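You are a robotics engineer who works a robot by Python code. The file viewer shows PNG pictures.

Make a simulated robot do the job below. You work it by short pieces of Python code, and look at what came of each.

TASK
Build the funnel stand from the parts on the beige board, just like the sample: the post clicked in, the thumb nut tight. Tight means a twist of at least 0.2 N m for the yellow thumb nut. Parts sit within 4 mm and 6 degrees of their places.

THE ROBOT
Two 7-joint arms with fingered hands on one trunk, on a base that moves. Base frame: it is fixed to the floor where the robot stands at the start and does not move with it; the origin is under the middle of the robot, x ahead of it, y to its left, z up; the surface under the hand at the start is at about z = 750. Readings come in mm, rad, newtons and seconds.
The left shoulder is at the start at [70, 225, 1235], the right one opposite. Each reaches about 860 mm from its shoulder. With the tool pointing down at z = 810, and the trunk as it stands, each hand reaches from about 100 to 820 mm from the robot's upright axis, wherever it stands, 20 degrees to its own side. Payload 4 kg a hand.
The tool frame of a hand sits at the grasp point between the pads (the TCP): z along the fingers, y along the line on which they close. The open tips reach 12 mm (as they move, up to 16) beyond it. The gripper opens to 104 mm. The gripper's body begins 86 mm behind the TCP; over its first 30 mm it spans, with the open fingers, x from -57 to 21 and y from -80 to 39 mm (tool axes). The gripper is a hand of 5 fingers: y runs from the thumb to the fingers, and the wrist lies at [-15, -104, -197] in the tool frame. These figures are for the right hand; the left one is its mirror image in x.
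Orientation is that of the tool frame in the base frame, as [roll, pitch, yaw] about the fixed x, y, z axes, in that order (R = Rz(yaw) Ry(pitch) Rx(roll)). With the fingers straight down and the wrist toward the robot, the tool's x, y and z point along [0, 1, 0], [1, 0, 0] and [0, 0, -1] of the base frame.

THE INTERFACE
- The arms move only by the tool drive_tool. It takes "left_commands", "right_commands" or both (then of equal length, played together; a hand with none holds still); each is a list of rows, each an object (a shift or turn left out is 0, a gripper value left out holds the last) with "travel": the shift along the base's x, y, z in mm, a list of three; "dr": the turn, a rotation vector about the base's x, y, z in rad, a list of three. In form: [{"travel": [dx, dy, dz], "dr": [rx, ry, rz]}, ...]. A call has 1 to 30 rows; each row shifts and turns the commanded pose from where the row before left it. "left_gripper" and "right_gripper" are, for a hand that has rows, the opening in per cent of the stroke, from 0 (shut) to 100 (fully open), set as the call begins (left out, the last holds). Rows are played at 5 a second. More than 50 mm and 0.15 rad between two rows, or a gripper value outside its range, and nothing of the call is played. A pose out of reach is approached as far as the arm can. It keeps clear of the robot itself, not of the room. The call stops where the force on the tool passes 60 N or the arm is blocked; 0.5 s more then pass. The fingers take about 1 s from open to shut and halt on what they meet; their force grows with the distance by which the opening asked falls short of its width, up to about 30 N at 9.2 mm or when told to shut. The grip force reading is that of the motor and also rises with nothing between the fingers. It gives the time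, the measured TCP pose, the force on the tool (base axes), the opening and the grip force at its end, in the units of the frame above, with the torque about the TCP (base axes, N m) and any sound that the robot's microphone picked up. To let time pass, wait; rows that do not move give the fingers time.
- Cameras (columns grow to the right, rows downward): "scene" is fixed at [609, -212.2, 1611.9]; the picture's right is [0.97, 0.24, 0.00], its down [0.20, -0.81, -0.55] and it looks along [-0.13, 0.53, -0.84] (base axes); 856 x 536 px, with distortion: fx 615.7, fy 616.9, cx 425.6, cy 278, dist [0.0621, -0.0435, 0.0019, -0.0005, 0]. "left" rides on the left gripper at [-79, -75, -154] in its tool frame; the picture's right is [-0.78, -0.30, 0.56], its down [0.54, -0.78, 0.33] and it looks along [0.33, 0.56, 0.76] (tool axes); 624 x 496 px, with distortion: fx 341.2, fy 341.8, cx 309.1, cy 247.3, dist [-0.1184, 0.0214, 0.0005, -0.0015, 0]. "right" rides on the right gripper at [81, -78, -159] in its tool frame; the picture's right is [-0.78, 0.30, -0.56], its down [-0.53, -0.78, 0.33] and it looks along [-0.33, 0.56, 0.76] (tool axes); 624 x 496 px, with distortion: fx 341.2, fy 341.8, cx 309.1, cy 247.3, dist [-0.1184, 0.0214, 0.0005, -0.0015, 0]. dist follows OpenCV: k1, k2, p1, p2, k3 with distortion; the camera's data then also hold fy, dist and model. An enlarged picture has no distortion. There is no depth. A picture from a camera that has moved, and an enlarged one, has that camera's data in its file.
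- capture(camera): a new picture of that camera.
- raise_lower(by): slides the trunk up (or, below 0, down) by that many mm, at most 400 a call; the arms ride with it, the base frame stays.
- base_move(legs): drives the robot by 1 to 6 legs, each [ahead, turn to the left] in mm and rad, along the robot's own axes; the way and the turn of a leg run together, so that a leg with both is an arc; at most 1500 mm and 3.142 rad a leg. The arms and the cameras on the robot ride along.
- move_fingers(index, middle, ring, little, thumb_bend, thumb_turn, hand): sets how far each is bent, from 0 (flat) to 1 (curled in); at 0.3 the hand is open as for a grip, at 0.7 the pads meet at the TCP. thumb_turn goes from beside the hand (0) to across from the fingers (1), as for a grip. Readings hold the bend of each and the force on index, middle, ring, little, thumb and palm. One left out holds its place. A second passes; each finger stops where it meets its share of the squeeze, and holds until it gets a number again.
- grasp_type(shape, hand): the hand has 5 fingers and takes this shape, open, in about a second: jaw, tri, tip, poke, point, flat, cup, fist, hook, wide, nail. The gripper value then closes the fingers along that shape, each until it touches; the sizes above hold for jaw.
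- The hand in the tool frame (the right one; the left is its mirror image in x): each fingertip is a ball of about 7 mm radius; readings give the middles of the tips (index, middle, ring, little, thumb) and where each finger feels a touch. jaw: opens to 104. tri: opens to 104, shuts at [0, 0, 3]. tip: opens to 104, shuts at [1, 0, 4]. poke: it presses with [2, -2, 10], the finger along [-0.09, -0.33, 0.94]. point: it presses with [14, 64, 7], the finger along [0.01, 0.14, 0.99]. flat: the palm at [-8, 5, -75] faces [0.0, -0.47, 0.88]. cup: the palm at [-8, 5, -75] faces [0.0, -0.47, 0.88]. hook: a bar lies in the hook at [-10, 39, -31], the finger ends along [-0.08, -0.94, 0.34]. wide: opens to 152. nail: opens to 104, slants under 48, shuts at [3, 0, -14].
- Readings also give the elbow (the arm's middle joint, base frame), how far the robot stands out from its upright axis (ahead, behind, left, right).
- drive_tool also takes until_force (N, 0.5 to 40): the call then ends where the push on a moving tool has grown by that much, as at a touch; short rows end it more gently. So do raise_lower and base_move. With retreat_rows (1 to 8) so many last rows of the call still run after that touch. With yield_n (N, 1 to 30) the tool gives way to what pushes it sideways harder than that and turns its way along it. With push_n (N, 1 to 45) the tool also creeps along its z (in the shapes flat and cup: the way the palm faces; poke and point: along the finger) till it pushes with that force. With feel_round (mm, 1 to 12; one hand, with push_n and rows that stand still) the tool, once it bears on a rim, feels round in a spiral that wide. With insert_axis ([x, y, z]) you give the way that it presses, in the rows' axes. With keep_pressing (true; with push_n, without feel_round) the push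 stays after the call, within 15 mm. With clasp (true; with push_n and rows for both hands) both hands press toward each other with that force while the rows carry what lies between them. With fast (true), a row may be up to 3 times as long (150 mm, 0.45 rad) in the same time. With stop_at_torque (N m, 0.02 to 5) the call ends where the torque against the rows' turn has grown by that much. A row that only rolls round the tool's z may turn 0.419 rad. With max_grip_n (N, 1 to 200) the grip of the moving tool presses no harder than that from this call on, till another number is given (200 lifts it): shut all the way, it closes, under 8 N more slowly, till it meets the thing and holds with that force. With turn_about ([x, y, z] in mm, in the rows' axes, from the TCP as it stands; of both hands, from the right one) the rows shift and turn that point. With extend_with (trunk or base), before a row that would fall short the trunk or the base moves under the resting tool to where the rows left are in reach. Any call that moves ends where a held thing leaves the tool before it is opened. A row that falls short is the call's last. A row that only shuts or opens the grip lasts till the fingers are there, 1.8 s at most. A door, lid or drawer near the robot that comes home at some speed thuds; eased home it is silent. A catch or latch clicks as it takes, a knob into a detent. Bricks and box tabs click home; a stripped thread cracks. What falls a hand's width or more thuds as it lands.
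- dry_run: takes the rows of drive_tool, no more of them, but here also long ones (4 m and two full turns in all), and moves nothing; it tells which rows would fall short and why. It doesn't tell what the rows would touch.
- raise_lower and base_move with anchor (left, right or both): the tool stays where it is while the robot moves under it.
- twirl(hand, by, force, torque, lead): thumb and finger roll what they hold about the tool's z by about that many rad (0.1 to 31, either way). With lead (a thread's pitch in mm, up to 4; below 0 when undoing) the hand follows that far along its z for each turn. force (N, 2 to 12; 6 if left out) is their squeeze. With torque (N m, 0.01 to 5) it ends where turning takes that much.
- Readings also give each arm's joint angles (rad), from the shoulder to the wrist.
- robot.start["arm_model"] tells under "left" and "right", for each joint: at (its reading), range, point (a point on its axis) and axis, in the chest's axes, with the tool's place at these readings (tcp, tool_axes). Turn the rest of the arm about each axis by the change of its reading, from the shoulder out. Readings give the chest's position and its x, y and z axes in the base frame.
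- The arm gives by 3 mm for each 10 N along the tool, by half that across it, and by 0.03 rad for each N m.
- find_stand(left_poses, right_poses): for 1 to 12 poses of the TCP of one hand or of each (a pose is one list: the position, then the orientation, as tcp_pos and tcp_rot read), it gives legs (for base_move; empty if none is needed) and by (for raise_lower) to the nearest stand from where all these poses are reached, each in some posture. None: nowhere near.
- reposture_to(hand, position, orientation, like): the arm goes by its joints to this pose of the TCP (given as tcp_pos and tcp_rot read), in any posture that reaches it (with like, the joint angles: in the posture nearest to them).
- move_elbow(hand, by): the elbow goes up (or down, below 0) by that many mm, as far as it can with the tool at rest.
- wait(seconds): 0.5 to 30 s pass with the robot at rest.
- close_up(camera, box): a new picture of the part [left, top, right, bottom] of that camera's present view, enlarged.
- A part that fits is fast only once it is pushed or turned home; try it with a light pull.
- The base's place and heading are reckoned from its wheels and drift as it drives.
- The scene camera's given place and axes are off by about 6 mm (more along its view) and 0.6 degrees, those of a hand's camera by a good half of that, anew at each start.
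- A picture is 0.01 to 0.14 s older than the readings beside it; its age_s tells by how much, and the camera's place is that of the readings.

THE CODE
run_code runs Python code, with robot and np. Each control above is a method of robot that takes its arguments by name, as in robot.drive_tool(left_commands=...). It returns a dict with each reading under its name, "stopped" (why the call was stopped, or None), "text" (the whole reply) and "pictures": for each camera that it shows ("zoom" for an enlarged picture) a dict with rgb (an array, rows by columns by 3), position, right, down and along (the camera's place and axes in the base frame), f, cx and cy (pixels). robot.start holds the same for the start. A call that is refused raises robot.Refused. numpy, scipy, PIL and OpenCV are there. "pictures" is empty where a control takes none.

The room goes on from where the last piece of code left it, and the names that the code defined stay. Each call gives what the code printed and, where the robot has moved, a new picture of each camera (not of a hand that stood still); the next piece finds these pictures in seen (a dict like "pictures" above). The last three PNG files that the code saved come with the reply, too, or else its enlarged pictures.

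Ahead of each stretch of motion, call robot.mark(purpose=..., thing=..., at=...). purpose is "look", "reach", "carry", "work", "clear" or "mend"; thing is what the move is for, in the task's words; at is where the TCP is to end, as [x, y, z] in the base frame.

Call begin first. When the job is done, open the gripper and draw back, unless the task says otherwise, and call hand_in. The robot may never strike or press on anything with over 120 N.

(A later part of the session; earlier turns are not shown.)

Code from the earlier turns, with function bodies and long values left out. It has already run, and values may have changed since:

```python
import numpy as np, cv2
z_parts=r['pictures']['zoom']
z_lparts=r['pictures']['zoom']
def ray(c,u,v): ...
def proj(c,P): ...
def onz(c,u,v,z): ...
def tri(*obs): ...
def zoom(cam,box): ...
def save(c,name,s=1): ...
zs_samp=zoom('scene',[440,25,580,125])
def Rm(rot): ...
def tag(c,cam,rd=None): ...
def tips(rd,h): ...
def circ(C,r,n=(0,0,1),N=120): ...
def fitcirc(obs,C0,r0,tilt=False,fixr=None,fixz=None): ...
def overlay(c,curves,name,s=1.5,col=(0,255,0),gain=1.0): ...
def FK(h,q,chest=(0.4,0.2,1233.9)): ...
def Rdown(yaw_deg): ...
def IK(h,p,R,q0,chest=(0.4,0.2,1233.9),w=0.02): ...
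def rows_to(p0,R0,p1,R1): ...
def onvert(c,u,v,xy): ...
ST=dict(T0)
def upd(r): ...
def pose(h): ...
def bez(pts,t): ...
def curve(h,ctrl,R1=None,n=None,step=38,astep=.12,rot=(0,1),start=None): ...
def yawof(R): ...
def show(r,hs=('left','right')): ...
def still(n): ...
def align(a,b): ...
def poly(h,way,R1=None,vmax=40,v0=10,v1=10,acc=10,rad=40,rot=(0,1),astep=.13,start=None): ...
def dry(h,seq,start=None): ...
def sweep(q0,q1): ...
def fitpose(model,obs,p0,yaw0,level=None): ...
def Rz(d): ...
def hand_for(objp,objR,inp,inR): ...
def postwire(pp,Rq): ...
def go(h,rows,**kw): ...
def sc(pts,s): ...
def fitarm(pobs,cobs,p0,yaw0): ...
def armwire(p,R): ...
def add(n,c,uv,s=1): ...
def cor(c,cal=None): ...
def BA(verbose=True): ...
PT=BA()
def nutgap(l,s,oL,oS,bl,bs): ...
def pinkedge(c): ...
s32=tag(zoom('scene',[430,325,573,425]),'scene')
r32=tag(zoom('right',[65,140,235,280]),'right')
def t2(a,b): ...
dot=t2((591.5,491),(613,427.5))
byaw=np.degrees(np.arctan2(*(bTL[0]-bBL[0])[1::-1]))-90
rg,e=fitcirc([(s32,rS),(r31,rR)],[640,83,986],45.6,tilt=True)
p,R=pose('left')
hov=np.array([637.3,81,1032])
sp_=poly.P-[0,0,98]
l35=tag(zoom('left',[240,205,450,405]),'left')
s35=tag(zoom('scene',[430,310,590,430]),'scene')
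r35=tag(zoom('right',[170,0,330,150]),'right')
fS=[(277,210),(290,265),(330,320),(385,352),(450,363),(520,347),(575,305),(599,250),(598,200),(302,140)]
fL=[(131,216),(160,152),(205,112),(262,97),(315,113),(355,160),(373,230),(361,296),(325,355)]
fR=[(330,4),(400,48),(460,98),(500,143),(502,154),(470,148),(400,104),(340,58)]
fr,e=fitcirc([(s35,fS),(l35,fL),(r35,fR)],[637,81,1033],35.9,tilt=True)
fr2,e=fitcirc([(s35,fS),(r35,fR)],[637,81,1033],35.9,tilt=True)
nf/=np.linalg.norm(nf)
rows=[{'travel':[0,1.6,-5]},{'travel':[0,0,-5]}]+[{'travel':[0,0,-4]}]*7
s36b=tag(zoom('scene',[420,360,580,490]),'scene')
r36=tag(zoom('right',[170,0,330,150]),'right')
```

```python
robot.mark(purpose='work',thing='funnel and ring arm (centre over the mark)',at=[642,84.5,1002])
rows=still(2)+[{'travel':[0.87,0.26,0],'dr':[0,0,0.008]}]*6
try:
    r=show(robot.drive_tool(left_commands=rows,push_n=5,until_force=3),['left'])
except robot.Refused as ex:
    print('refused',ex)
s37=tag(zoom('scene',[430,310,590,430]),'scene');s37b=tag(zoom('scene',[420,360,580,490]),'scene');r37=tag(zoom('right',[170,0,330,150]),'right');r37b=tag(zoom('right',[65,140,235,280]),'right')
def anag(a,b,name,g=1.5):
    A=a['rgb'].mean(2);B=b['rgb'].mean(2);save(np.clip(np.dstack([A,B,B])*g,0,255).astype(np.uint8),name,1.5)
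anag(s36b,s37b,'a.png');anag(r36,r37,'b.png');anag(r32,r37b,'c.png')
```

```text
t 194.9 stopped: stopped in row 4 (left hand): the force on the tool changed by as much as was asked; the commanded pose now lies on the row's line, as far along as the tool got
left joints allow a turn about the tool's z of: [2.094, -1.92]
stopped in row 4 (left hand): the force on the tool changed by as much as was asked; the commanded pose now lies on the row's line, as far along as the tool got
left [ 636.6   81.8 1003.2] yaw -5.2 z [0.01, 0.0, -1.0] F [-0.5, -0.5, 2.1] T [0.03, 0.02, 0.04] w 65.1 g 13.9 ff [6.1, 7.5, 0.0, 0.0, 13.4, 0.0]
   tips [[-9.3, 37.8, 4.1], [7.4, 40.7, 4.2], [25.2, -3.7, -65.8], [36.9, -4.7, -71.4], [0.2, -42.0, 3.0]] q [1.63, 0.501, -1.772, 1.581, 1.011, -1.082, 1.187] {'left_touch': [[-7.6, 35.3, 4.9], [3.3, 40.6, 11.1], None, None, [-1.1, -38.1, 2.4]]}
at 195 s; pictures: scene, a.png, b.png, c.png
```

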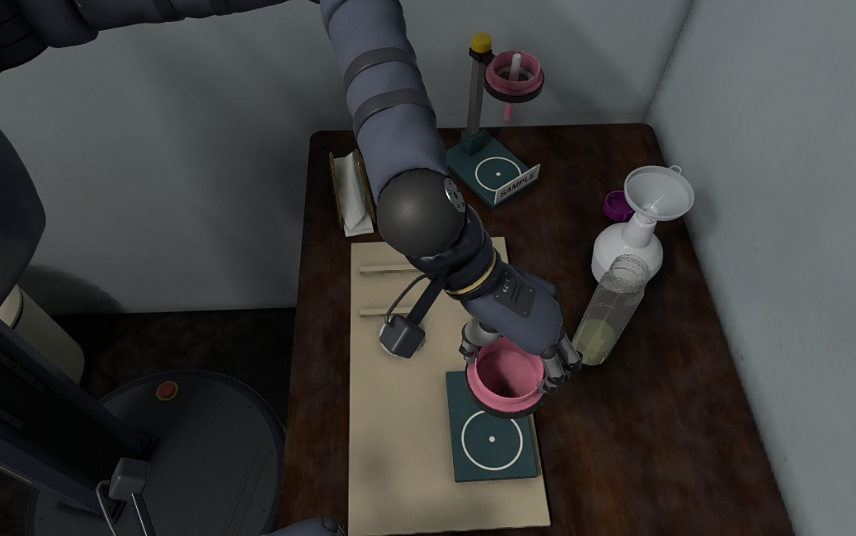

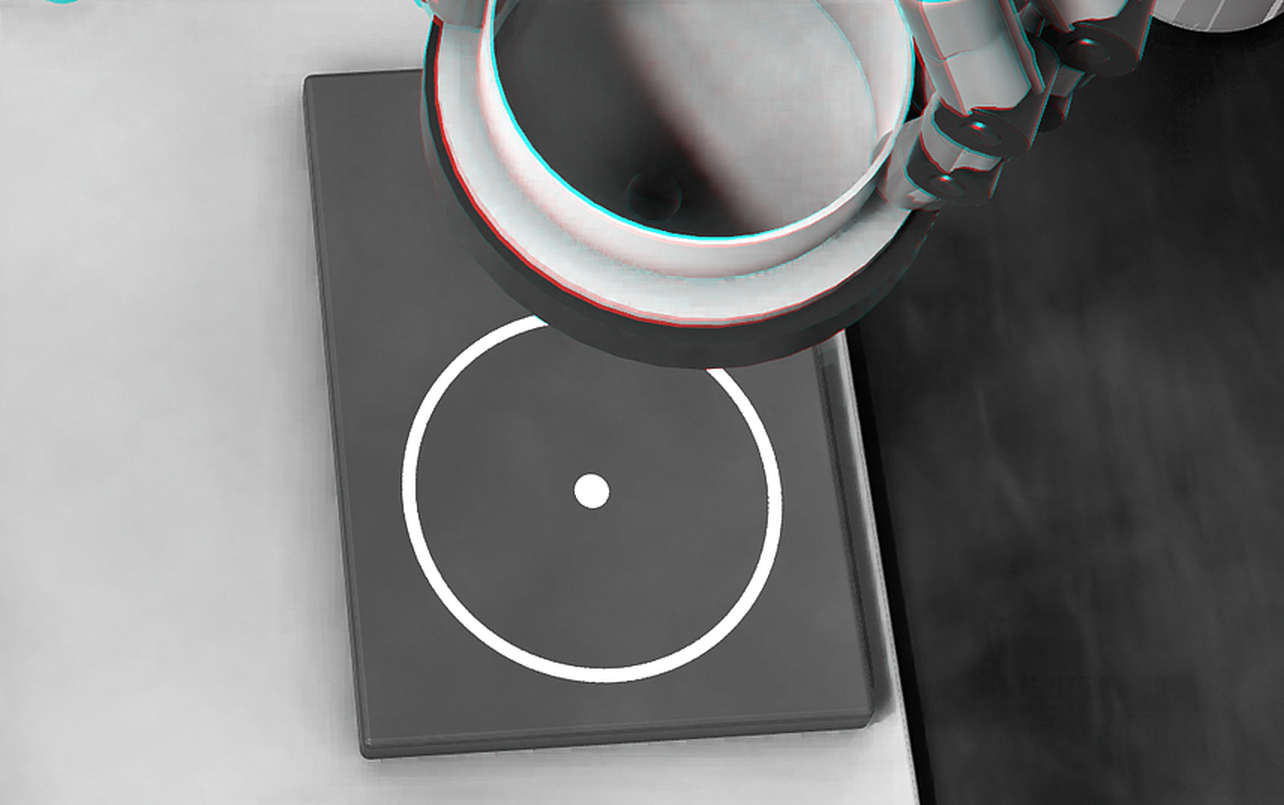

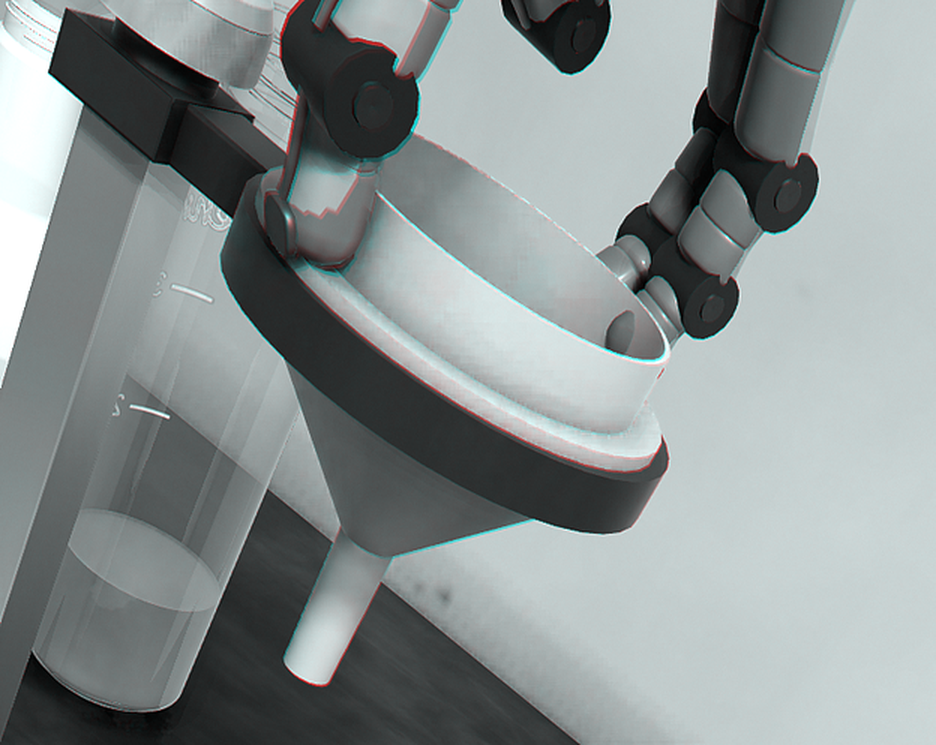

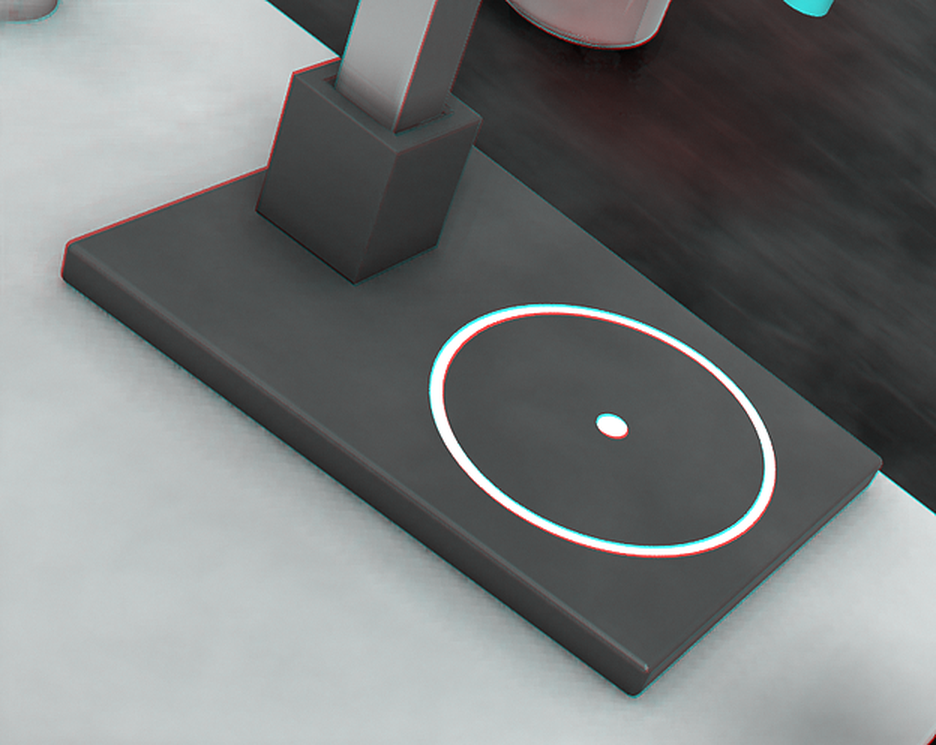

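```python
rows=still(1)+[{'travel':[0.85,0.3,0],'dr':[0,0,0.008]}]*6+still(2)
r=show(robot.drive_tool(left_commands=rows,push_n=5),['left'])
s38=tag(zoom('scene',[430,310,590,430]),'scene');s38b=tag(zoom('scene',[420,360,580,490]),'scene');r38=tag(zoom('right',[170,0,330,150]),'right');r38b=tag(zoom('right',[65,140,235,280]),'right')
anag(s37b,s38b,'a.png');anag(r37,r38,'b.png');anag(r37b,r38b,'c.png')
```

```text
t 196.9 stopped: None
left joints allow a turn about the tool's z of: [1.92, -1.92]
left [ 640.8   83.1 1002.3] yaw -2.3 z [0.009, -0.0, -1.0] F [-1.8, -1.0, 5.2] T [0.0, 0.0, -0.07] w 65.0 g 14.2 ff [5.7, 7.4, 0.0, 0.0, 14.7, 0.0]
   tips [[-9.3, 37.8, 4.1], [7.8, 39.2, 4.0], [25.2, -3.7, -65.8], [36.9, -4.7, -71.4], [0.2, -42.0, 3.0]] q [1.625, 0.485, -1.766, 1.56, 1.0, -1.11, 1.229] {'left_mean force': [-1.88, -1.04, 4.72], 'left_touch': [[-7.1, 34.6, 4.9], [4.2, 40.0, 10.7], None, None, [-0.9, -37.9, 3.0]]}
at 197 s; pictures: scene, left, a.png, b.png, c.png
```

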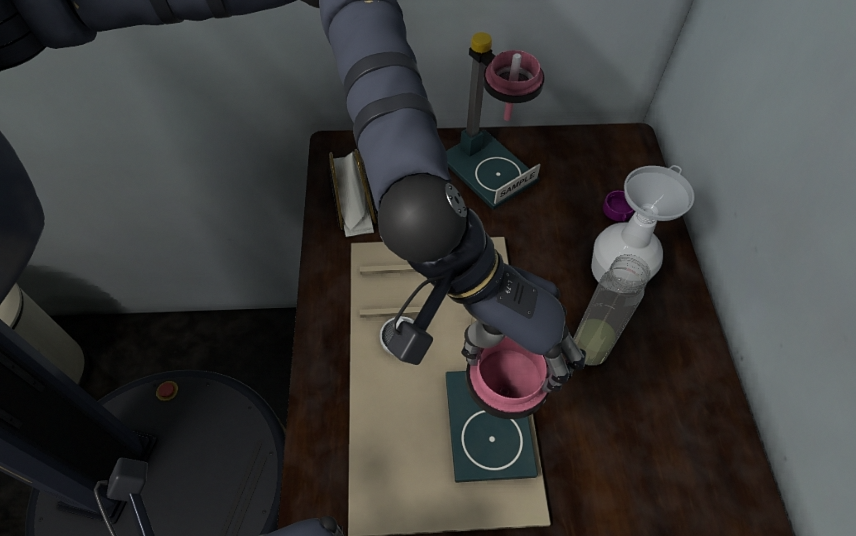

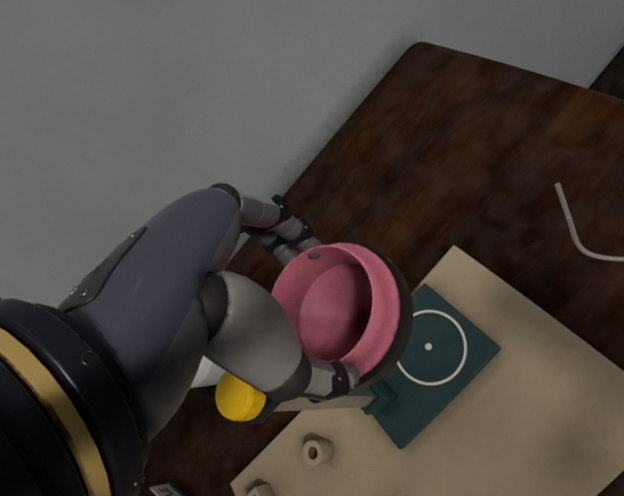

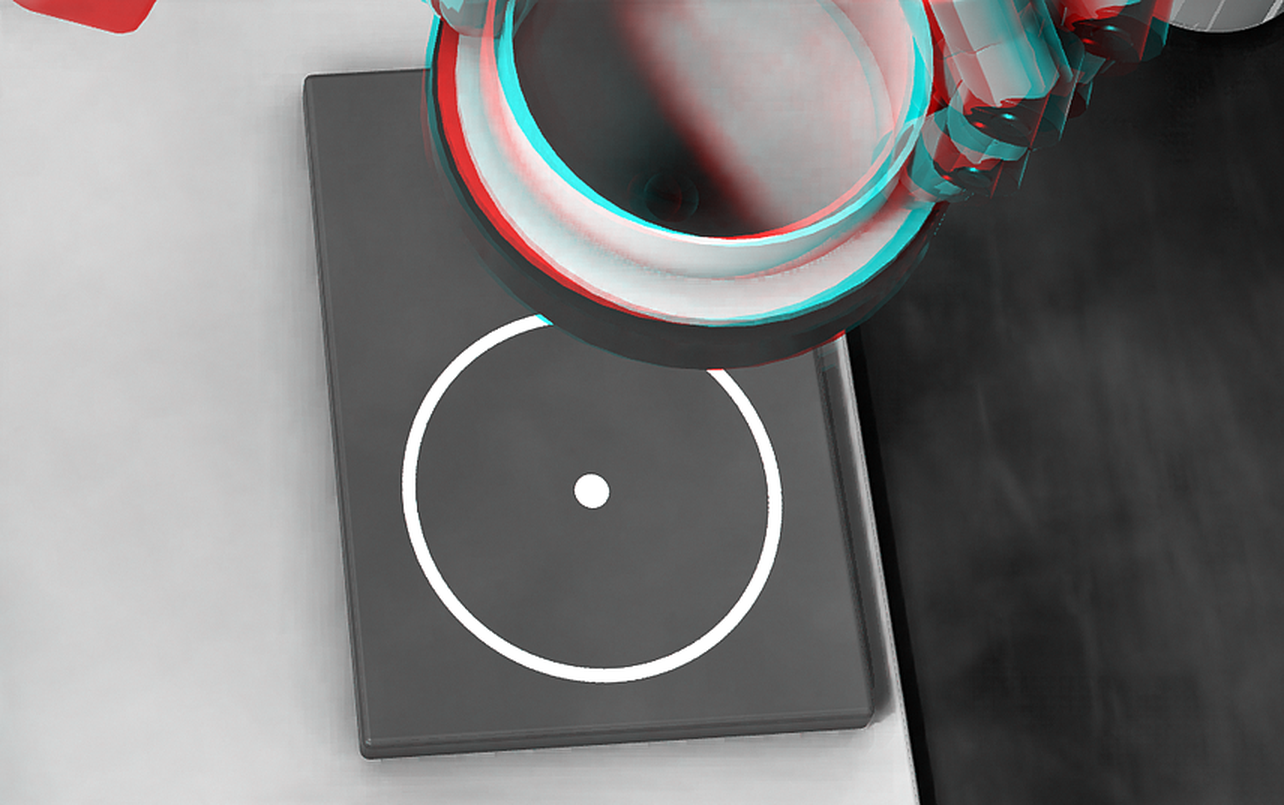

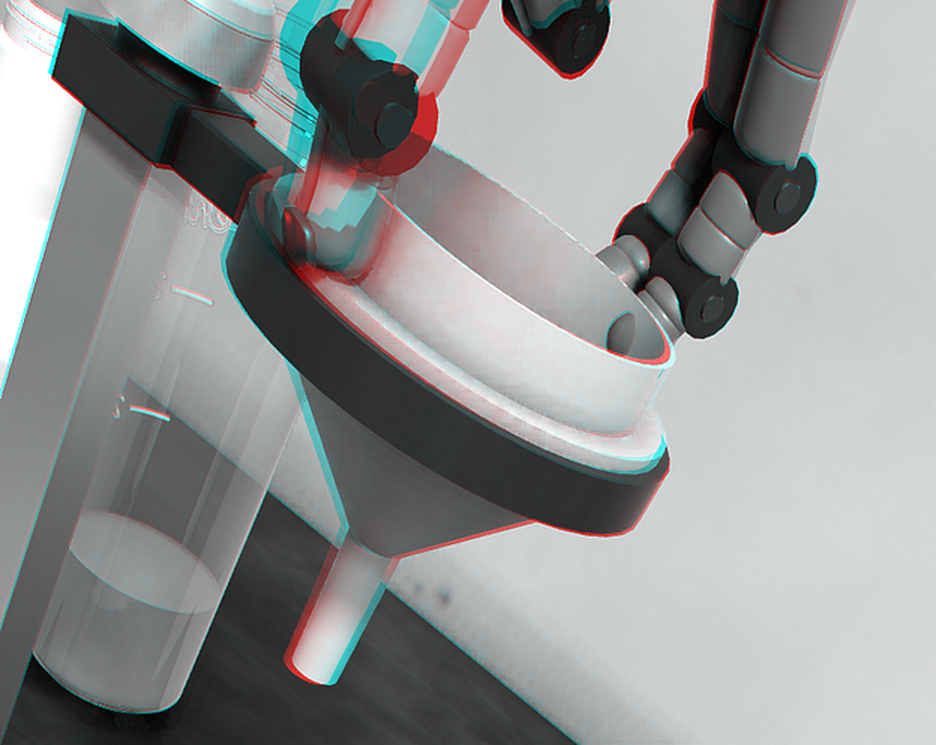

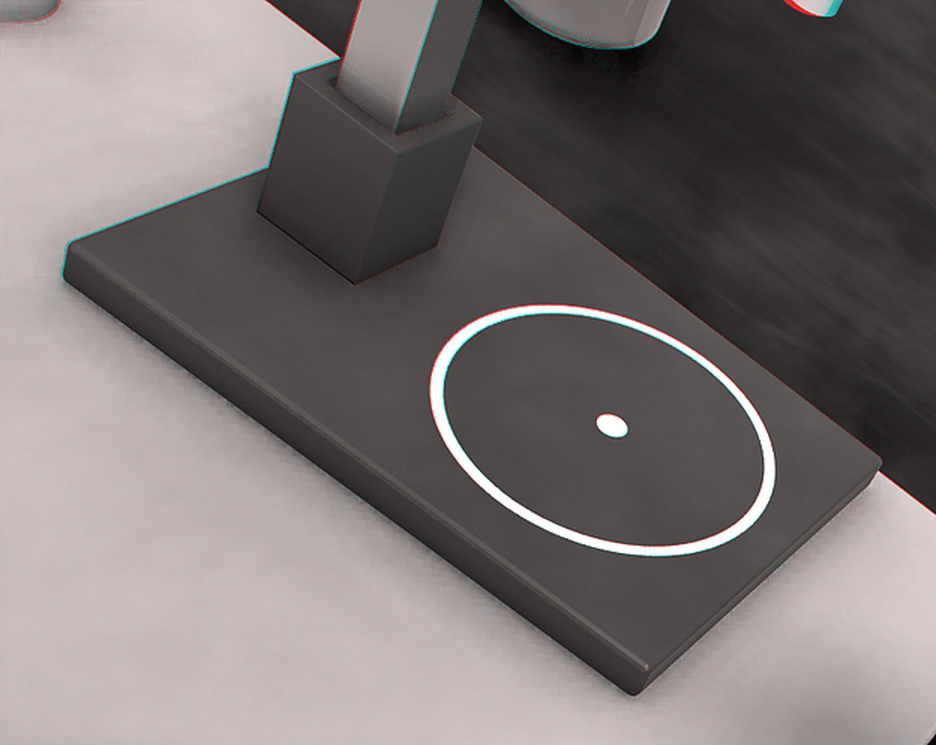

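```python
rows=[{'travel':[0.85,0.2,0],'dr':[0,0,0.008]}]*3+still(2)
r=show(robot.drive_tool(left_commands=rows,push_n=5),['left'])
s39=tag(zoom('scene',[430,310,590,430]),'scene');s39b=tag(zoom('scene',[420,360,580,490]),'scene');r39=tag(zoom('right',[170,0,330,150]),'right');r39b=tag(zoom('right',[65,140,235,280]),'right')
anag(s37b,s39b,'a.png',2);anag(r37,r39,'b.png');anag(r37b,r39b,'c.png')
```

```text
t 198.1 stopped: None
left joints allow a turn about the tool's z of: [1.92, -1.92]
left [ 641.8   84.5 1001.5] yaw -1.2 z [0.009, -0.005, -1.0] F [-4.0, -0.6, 4.7] T [0.01, 0.03, -0.08] w 65.3 g 14.4 ff [6.1, 6.7, 0.1, 0.1, 15.1, 0.0]
   tips [[-8.1, 37.9, 4.0], [7.8, 39.2, 4.0], [25.2, -3.7, -65.8], [36.9, -4.7, -71.4], [-0.7, -42.9, 3.4]] q [1.621, 0.48, -1.765, 1.553, 0.998, -1.119, 1.243] {'left_mean force': [-3.23, -1.11, 4.61], 'left_touch': [[-7.0, 34.2, 6.5], [3.8, 39.3, 11.0], None, None, [-1.8, -38.7, 3.2]]}
at 198 s; pictures: scene, a.png, b.png, c.png
```

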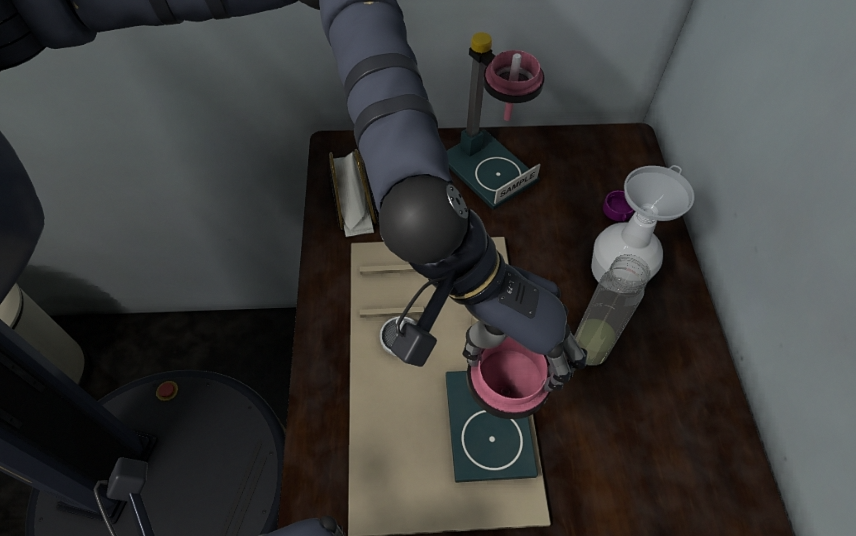

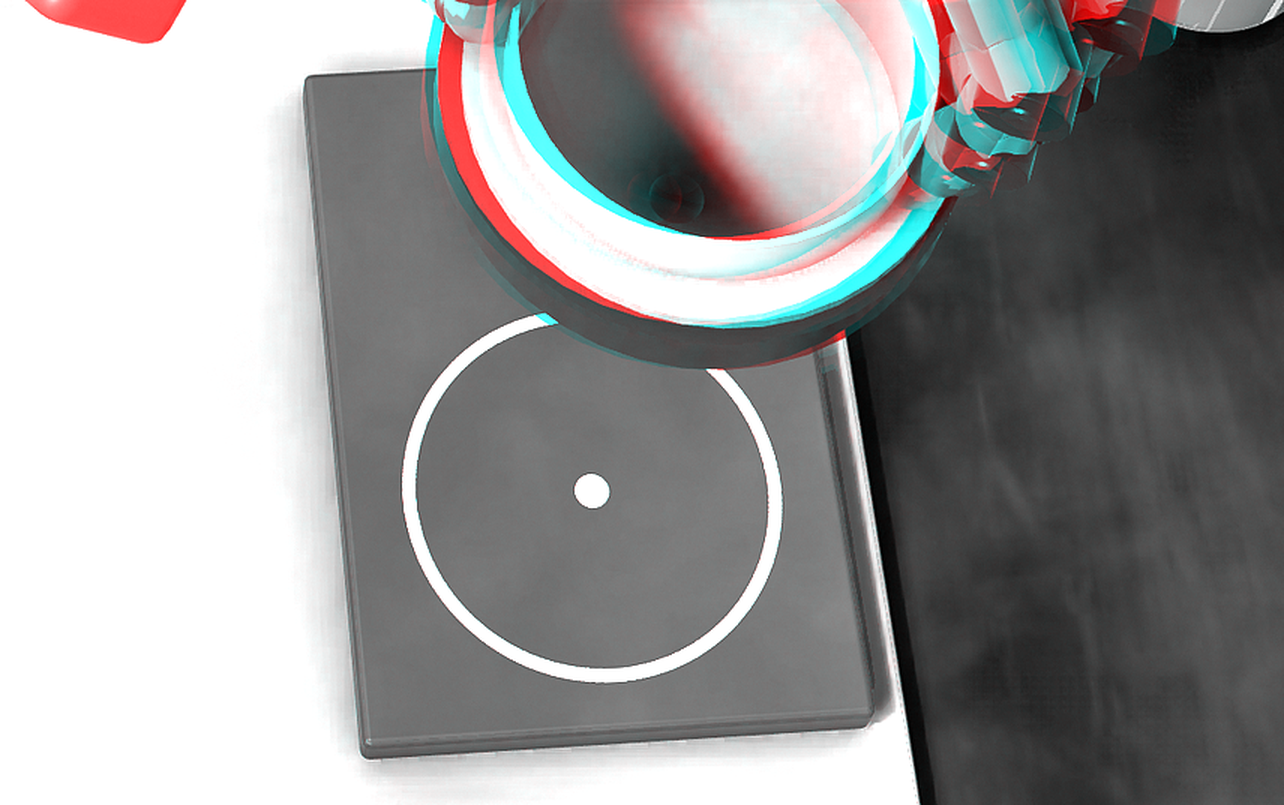

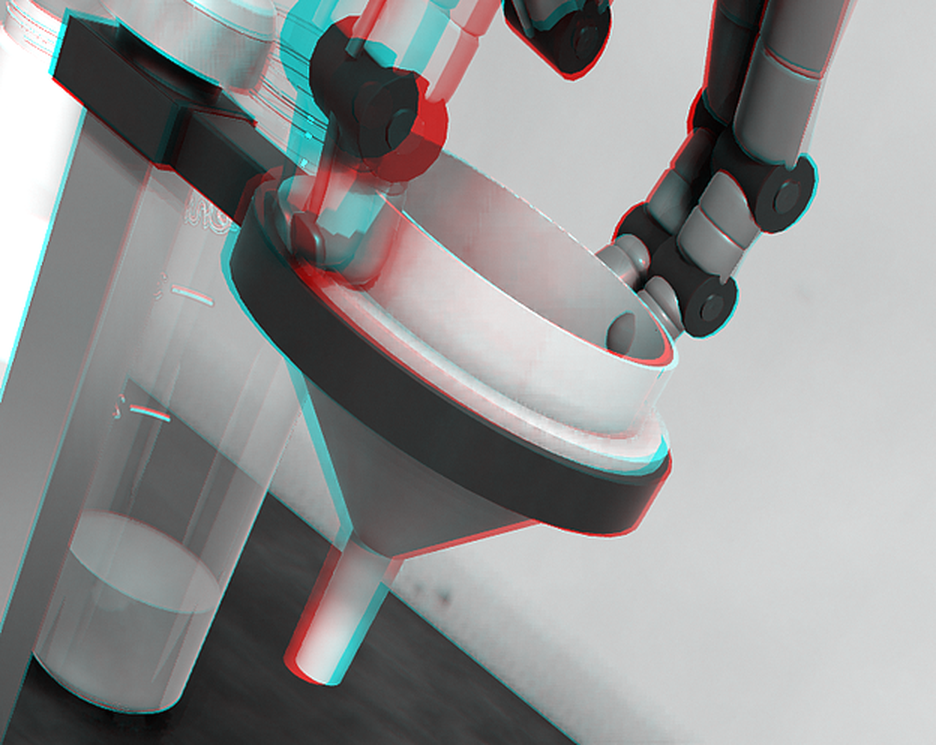

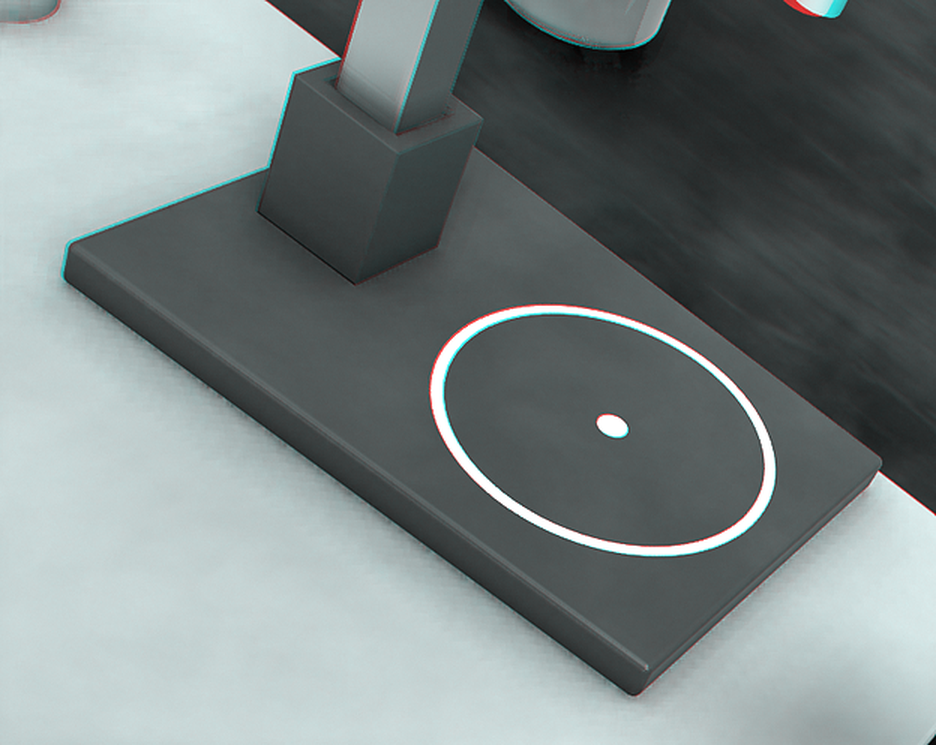

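```python
robot.mark(purpose='clear',thing='funnel',at=[642,84,1040])
r=show(robot.drive_tool(left_commands=[{'travel':[-0.5,0,1]},{'travel':[0,0,1.5]}],left_gripper=86),['left'])
p,R=pose('left')
sv,e=fitcirc([(z_parts,[(318,406),(268,450),(371,452),(320,497)]),(z_lparts,[(483,187),(539,228),(470,279),(411,237)])],[477,206,770],27);print('sieve rim',sv,PT['sievetop'])
pin=np.array([sv[0],sv[1],PT['sievetop'][2]]);pgs=pin+[0,0,-9+3.3]
rows=poly('left',[[p[0],p[1],1050],[520,160,1040],[pgs[0],pgs[1],940],pgs+[0,0,34]],Rdown(-5),vmax=38,v0=9,v1=7,acc=8,rad=[22,60,50],rot=(.15,.8));print(poly.P)
t=dry('left',[(poly.P[i],poly.R[i]) for i in range(1,len(poly.P))]+[(pgs,Rdown(-5)),(pgs+[0,0,200],Rdown(-5)),([640,83,1090],Rdown(-5)),([640,83,1015],Rdown(-5))]);print(t)
if t.startswith('every row'):
    robot.mark(purpose='reach',thing='sieve',at=pgs.tolist())
    r=go('left',rows)
    if r:
        show(robot.grasp_type(shape='tip',hand='left'),['left'])
        T40=dict(ST)
        l40=tag(zoom('left',[290,260,440,410]),'left');s40=tag(zoom('scene',[330,285,473,375]),'scene');s40b=tag(zoom('scene',[420,280,590,490]),'scene')
```

```text
t 199.0 stopped: None
left joints allow a turn about the tool's z of: [1.92, -1.745]
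left [ 643.2   86.  1003. ] yaw -1.0 z [0.007, -0.003, -1.0] F [1.2, 0.3, 0.7] T [-0.01, 0.02, 0.01] w 78.4 g 0.1 ff [0.0, 0.1, 0.0, 0.1, 0.5, 0.0]
   tips [[-8.9, 46.1, 4.2], [8.2, 46.4, 3.9], [24.6, -4.7, -64.8], [36.6, -6.1, -69.9], [-1.2, -49.6, 2.8]] q [1.623, 0.48, -1.763, 1.55, 1.0, -1.122, 1.241] {'left_touch': [None, None, None, None, [-0.6, -48.7, 9.5]]}
sieve rim [479.06 206.46 771.76  31.49   0.     0.  ] [478.42 206.29 815.91]
[[ 643.2    86.   1003.  ]
 [ 643.2    86.   1015.16]
 [ 642.74   86.28 1034.26]
 [ 626.63   95.95 1048.57]
 [ 598.4   112.91 1046.36]
 [ 568.06  131.15 1043.85]
 [ 539.18  149.82 1035.63]
 [ 515.4   167.92 1016.84]
 [ 499.31  183.48  989.46]
 [ 488.14  196.16  958.31]
 [ 481.27  203.96  924.58]
 [ 479.1   206.42  894.18]
 [ 479.06  206.46  870.55]
 [ 479.06  206.46  853.89]
 [ 479.06  206.46  844.21]]
every row is in reach
t 202.3 stopped: None
left joints allow a turn about the tool's z of: [0.698, -1.92]
left [478.8 206.  842.4] yaw -4.7 z [0.003, 0.006, -1.0] F [0.1, 0.3, -0.1] T [0.01, 0.02, 0.02] w 89.4 g 0.0 ff [0.0, 0.1, 0.0, 0.1, 0.1, 0.1]
   tips [[-8.7, 52.5, 4.0], [8.6, 52.1, 3.9], [24.7, -6.9, -55.8], [37.6, -7.7, -62.8], [-0.1, -52.7, 3.4]] q [1.312, 0.955, -1.958, 2.054, 0.396, -0.976, 1.52] {}
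t 203.2 stopped: None

left [480.8 206.1 842.8] yaw -4.8 z [0.003, 0.006, -1.0] F [-0.9, -1.1, -0.4] T [0.0, 0.02, 0.0] w 104.1 g 0.1 ff [0.0, 0.1, 0.1, 0.1, 0.0, 0.0]
   tips [[-0.4, 59.2, 2.3], [9.2, -4.3, -41.2], [24.7, -6.9, -55.8], [37.6, -7.7, -62.8], [-0.1, -58.9, 2.2]] q [1.314, 0.956, -1.958, 2.056, 0.396, -0.977, 1.52] {}
at 203 s; pictures: scene, left, 245_zoom.png, 246_zoom.png, 247_zoom.png
```

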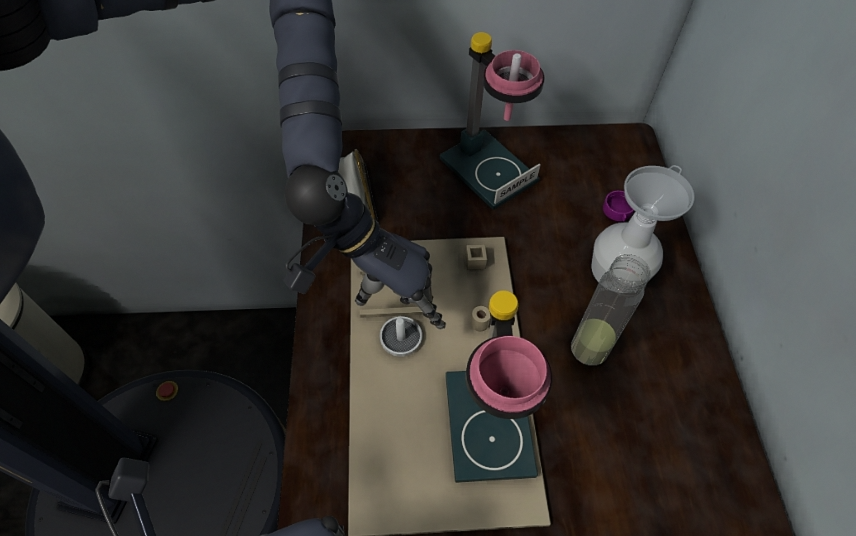

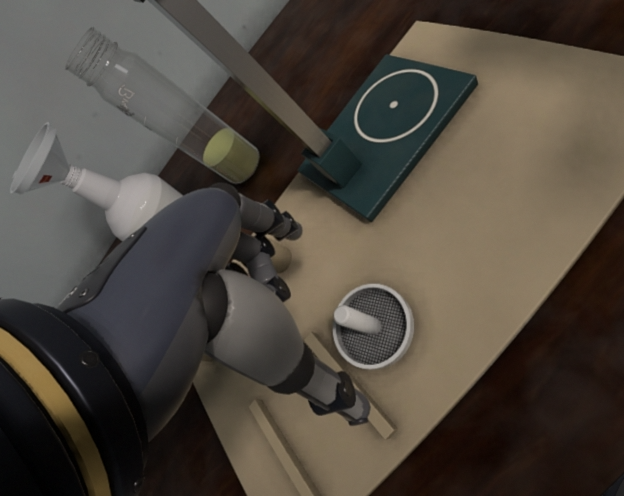

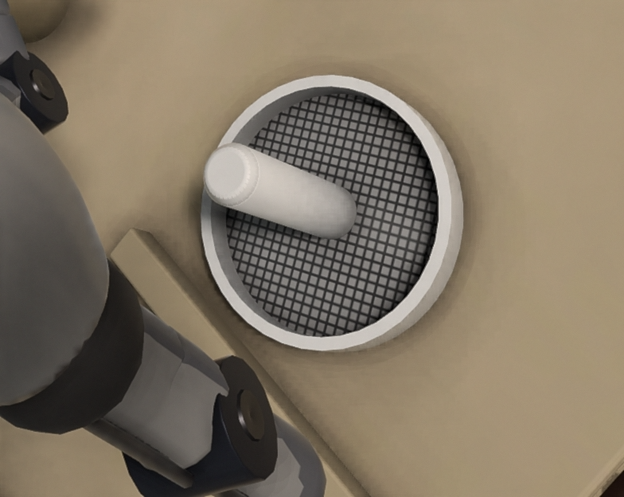

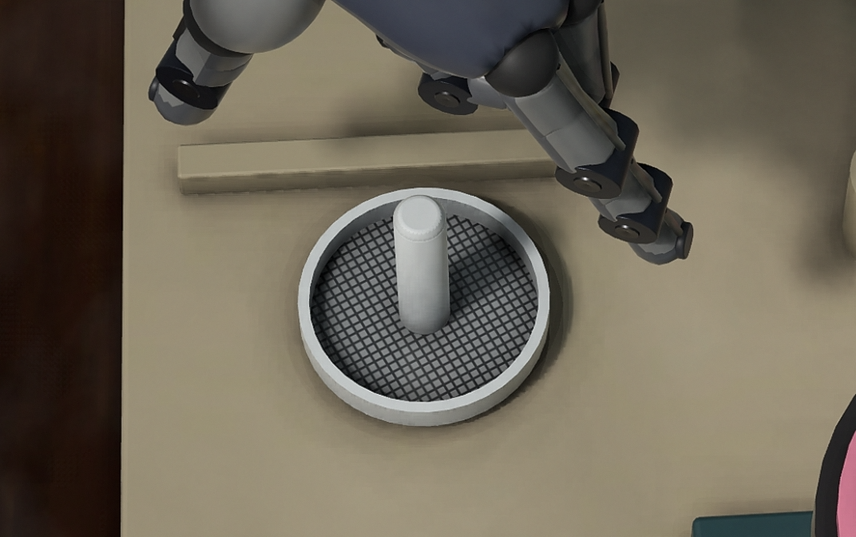

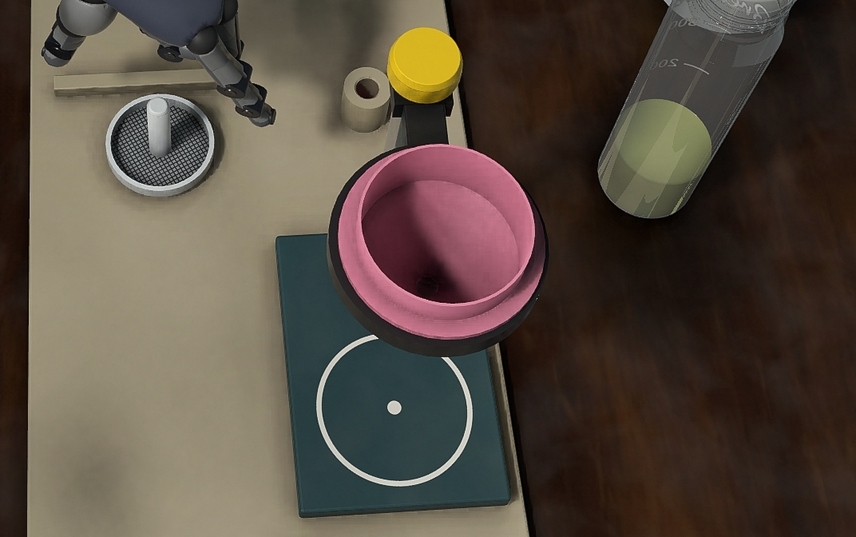

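```python
pt_,e=tri((cor(s40),419,213),(cor(l40),226,175));print('pin top',pt_,e)
sv2,e=fitcirc([(s40,[(424,188),(299,300),(550,300),(425,412),(335,222),(513,222),(338,380),(512,380)]),(l40,[(335,75),(451,200),(320,349),(202,230),(260,99),(415,112),(418,300),(238,315)])],[479,206,771],31.4);print(sv2,e)
s41=tag(zoom('scene',[430,325,573,425]),'scene');r41=tag(zoom('right',[170,0,330,150]),'right')
anag(s32,s41,'a.png',1.8);save(np.clip(s41['rgb']*1.6,0,255).astype(np.uint8),'b.png',1.5);save(np.clip(r41['rgb']*1.4,0,255).astype(np.uint8),'c.png',2)
```

```text
pin top [479.27 206.2  815.65] [0.3, 0.3]
[479.76 205.9  772.18  31.4    0.     0.  ] [ 0.5  0.   0.3 -0.1  0.4 -0.1 -0.6  0.3  0.1  0.3 -0.3 -0.5 -0.5  0.4 -0.3  0.1  0.   0. ]
at 203 s; pictures: a.png, b.png, c.png
```

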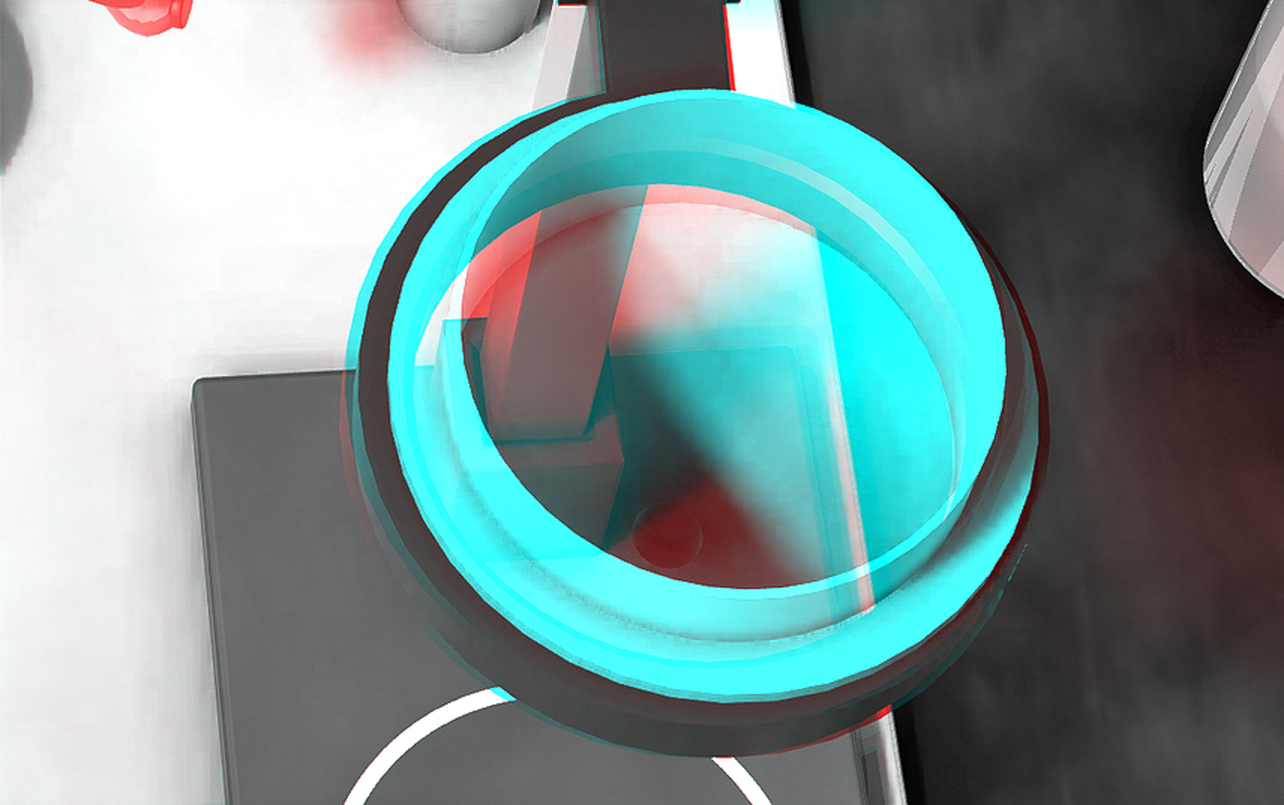

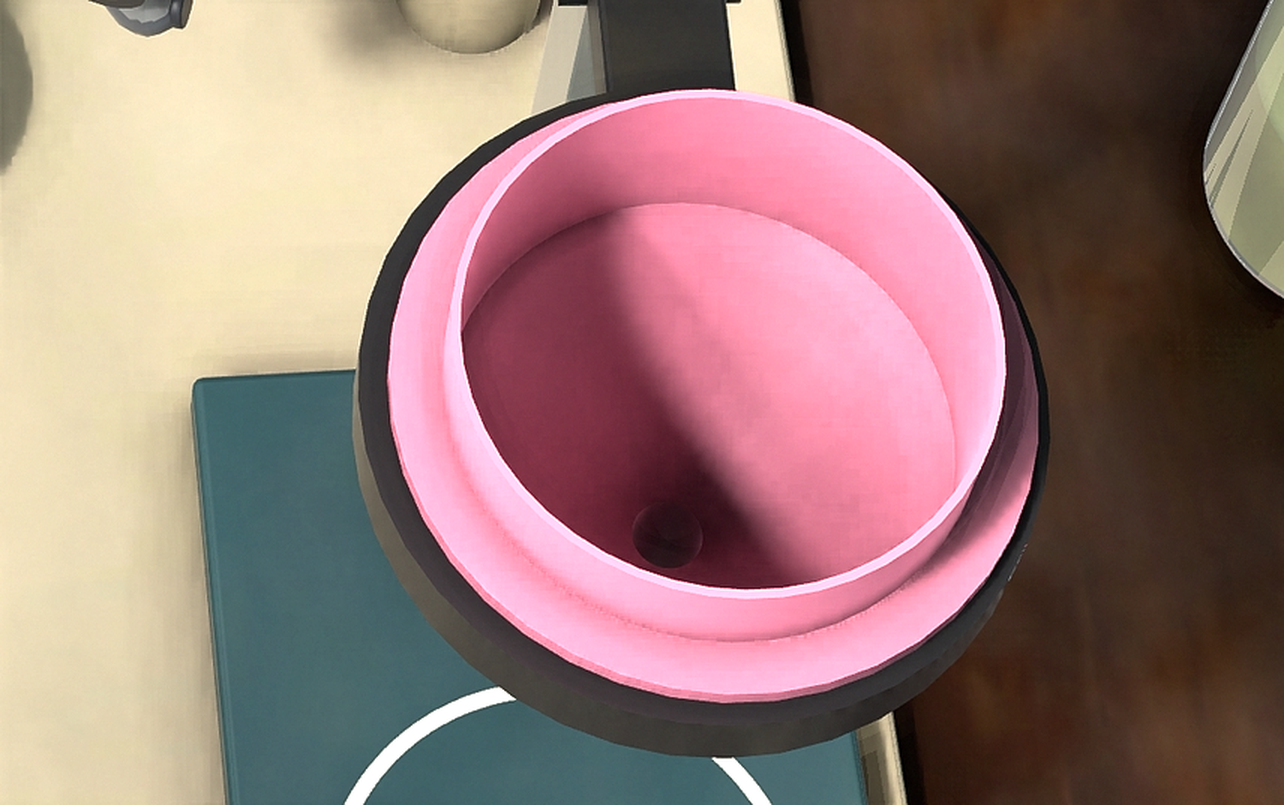

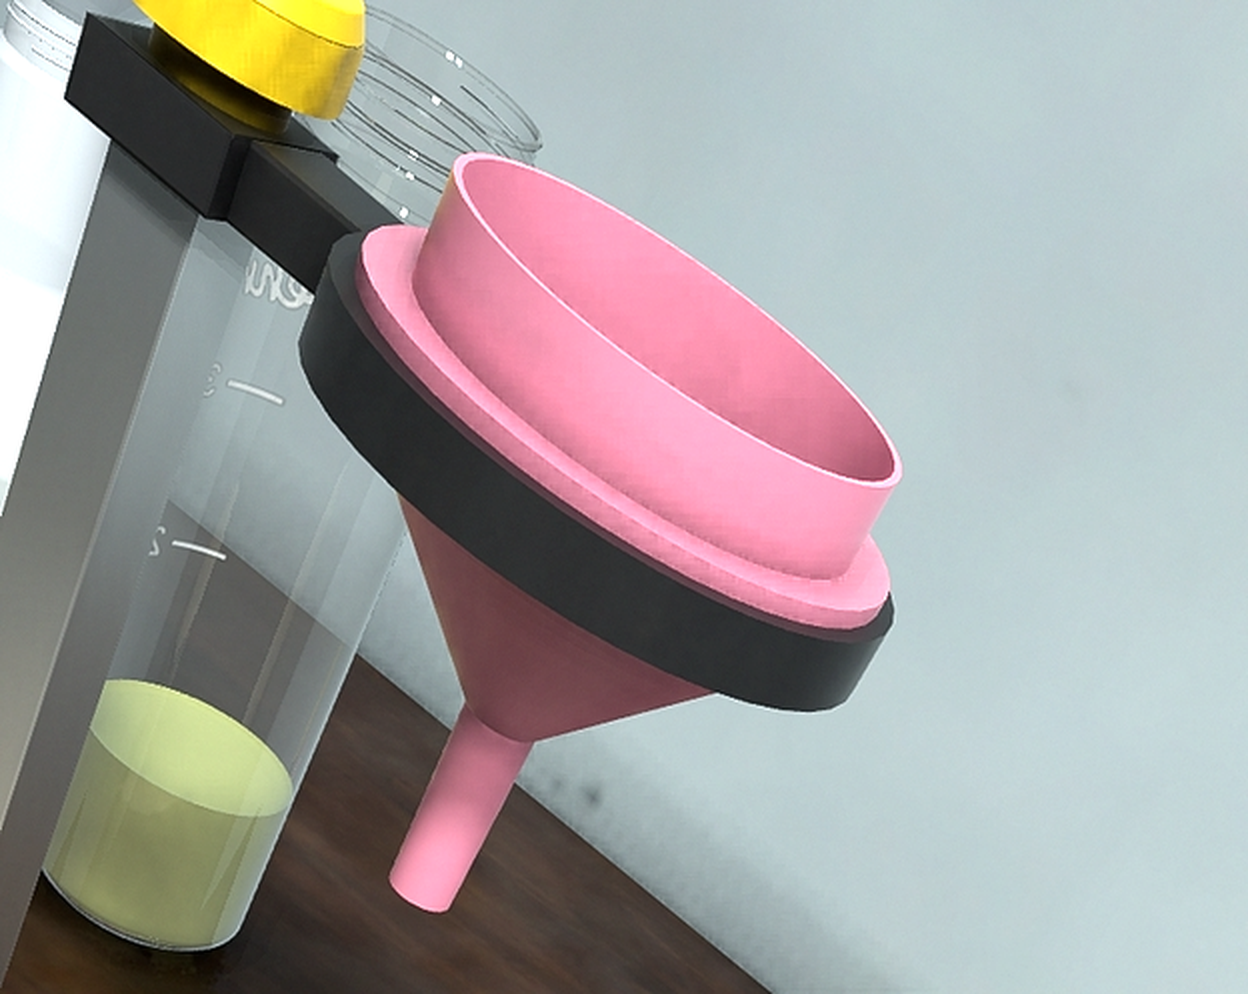

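```python
rimS2=sc([(456,300),(490,200),(560,130),(640,96),(720,89),(850,125),(960,220),(1006,350),(975,485),(890,567),(760,599),(620,567),(510,475),(460,370)],1.5)
rimR2=sc([(454,168),(476,153),(560,178),(680,246),(800,342),(880,425),(903,467),(885,487),(820,476),(700,413),(580,322),(490,230)],2)
ff,e=fitcirc([(s41,rimS2),(r41,rimR2)],[639,83,1004],35.9,tilt=True);print('funnel rim',ff,np.degrees(ff[4:]),e)
print('funnel - dot',Rz(-byaw)@(ff[:3]-dot[0]))
rS2=sc([(606,92),(500,133),(410,218),(359,370),(1049,420),(1015,285)],1.5)
g2,e=fitcirc([(s41,rS2)],rg[:3],45.8,fixr=45.8,fixz=987.2);print('ring',g2[:4],Rz(-byaw)@(g2[:3]-dot[0]))
# sample, same method
sr,e=fitcirc([(zs_samp,[(327,205),(345,168),(390,143),(445,135),(510,147),(565,180),(590,225),(578,268),(535,298),(478,306),(410,295),(352,258)])],[564,569,994],35.9,fixz=ff[2]-771+PT['sdot'][2]);print('sample funnel - dot',sr[:3]-PT['sdot'],sr[3])
# hand camera alone, before the nudge
lr,e=fitcirc([(l35,sc([(590,201),(650,244),(700,318),(721,410),(708,505),(660,595),(590,655)],1.5))],rg[:3],45.8,fixr=45.8,fixz=987.2)
print('hand cam: ring - dot before the nudge',Rz(-byaw)@(lr[:3]-onz(cor(l35),519.5,346.5,771)))
```

```text
funnel rim [ 639.12   82.45 1006.85   35.87   -0.01   -0.02] [-0.41 -1.  ] [-0.1  0.1  0.1 -0.  -0.2 -0.6 -0.4 -0.1  0.4  0.6  0.2 -0.2 -0.5 -0.2  0.8  0.4 -0.2  0.5 -0.7  0.3  0.4 -0.8 -0.3  0.5  0.  -0.3]
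funnel - dot [ -2.21   0.11 235.82]
ring [638.02  83.17 987.2   45.8 ] [ -3.05   1.12 216.18]
sample funnel - dot [  0.06  -1.4  235.85] 35.76933214349343
hand cam: ring - dot before the nudge [ -4.61   0.37 216.2 ]
at 203 s; pictures: none, as the robot has not moved
```

```python
pgs=np.array([479.7,205.2,809.8])
rows=poly('left',[pgs+[0,0,16],pgs],Rdown(-5),vmax=10,v0=6,v1=4,acc=4,rad=8)
r=go('left',rows+still(1),left_gripper=28)
l42=tag(zoom('left',[270,250,410,390]),'left');s42=tag(zoom('scene',[330,275,473,365]),'scene')
p,R=pose('left');print('pin top in tool',R.T@(pt_-p))
tp=tips(ST,'left');mid=(tp[0]+tp[4])/2
cur=[tp[0][None],tp[4][None],np.array([tp[0],tp[4]]),np.array([mid+[0,0,9.5],mid-[0,0,40]])]
overlay(l42,cur,'a.png',s=1.5);overlay(s42,cur,'b.png')
```

```text
t 204.7 stopped: None
left joints allow a turn about the tool's z of: [0.873, -2.094]
left [478.1 204.9 809.7] yaw -5.3 z [-0.008, 0.003, -1.0] F [-0.3, 0.5, -0.1] T [0.0, 0.04, -0.05] w 31.5 g 0.0 ff [0.1, 0.1, 0.1, 0.0, 0.0, 0.0]
   tips [[0.4, 20.2, 3.8], [9.1, -4.3, -46.6], [25.7, -6.7, -56.1], [37.6, -7.7, -62.8], [0.3, -23.7, 3.3]] q [1.236, 0.923, -1.957, 1.981, 0.332, -0.929, 1.545] {}
pin top in tool [ 1.41  0.99 -5.95]
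at 205 s; pictures: scene, left, a.png, b.png
```

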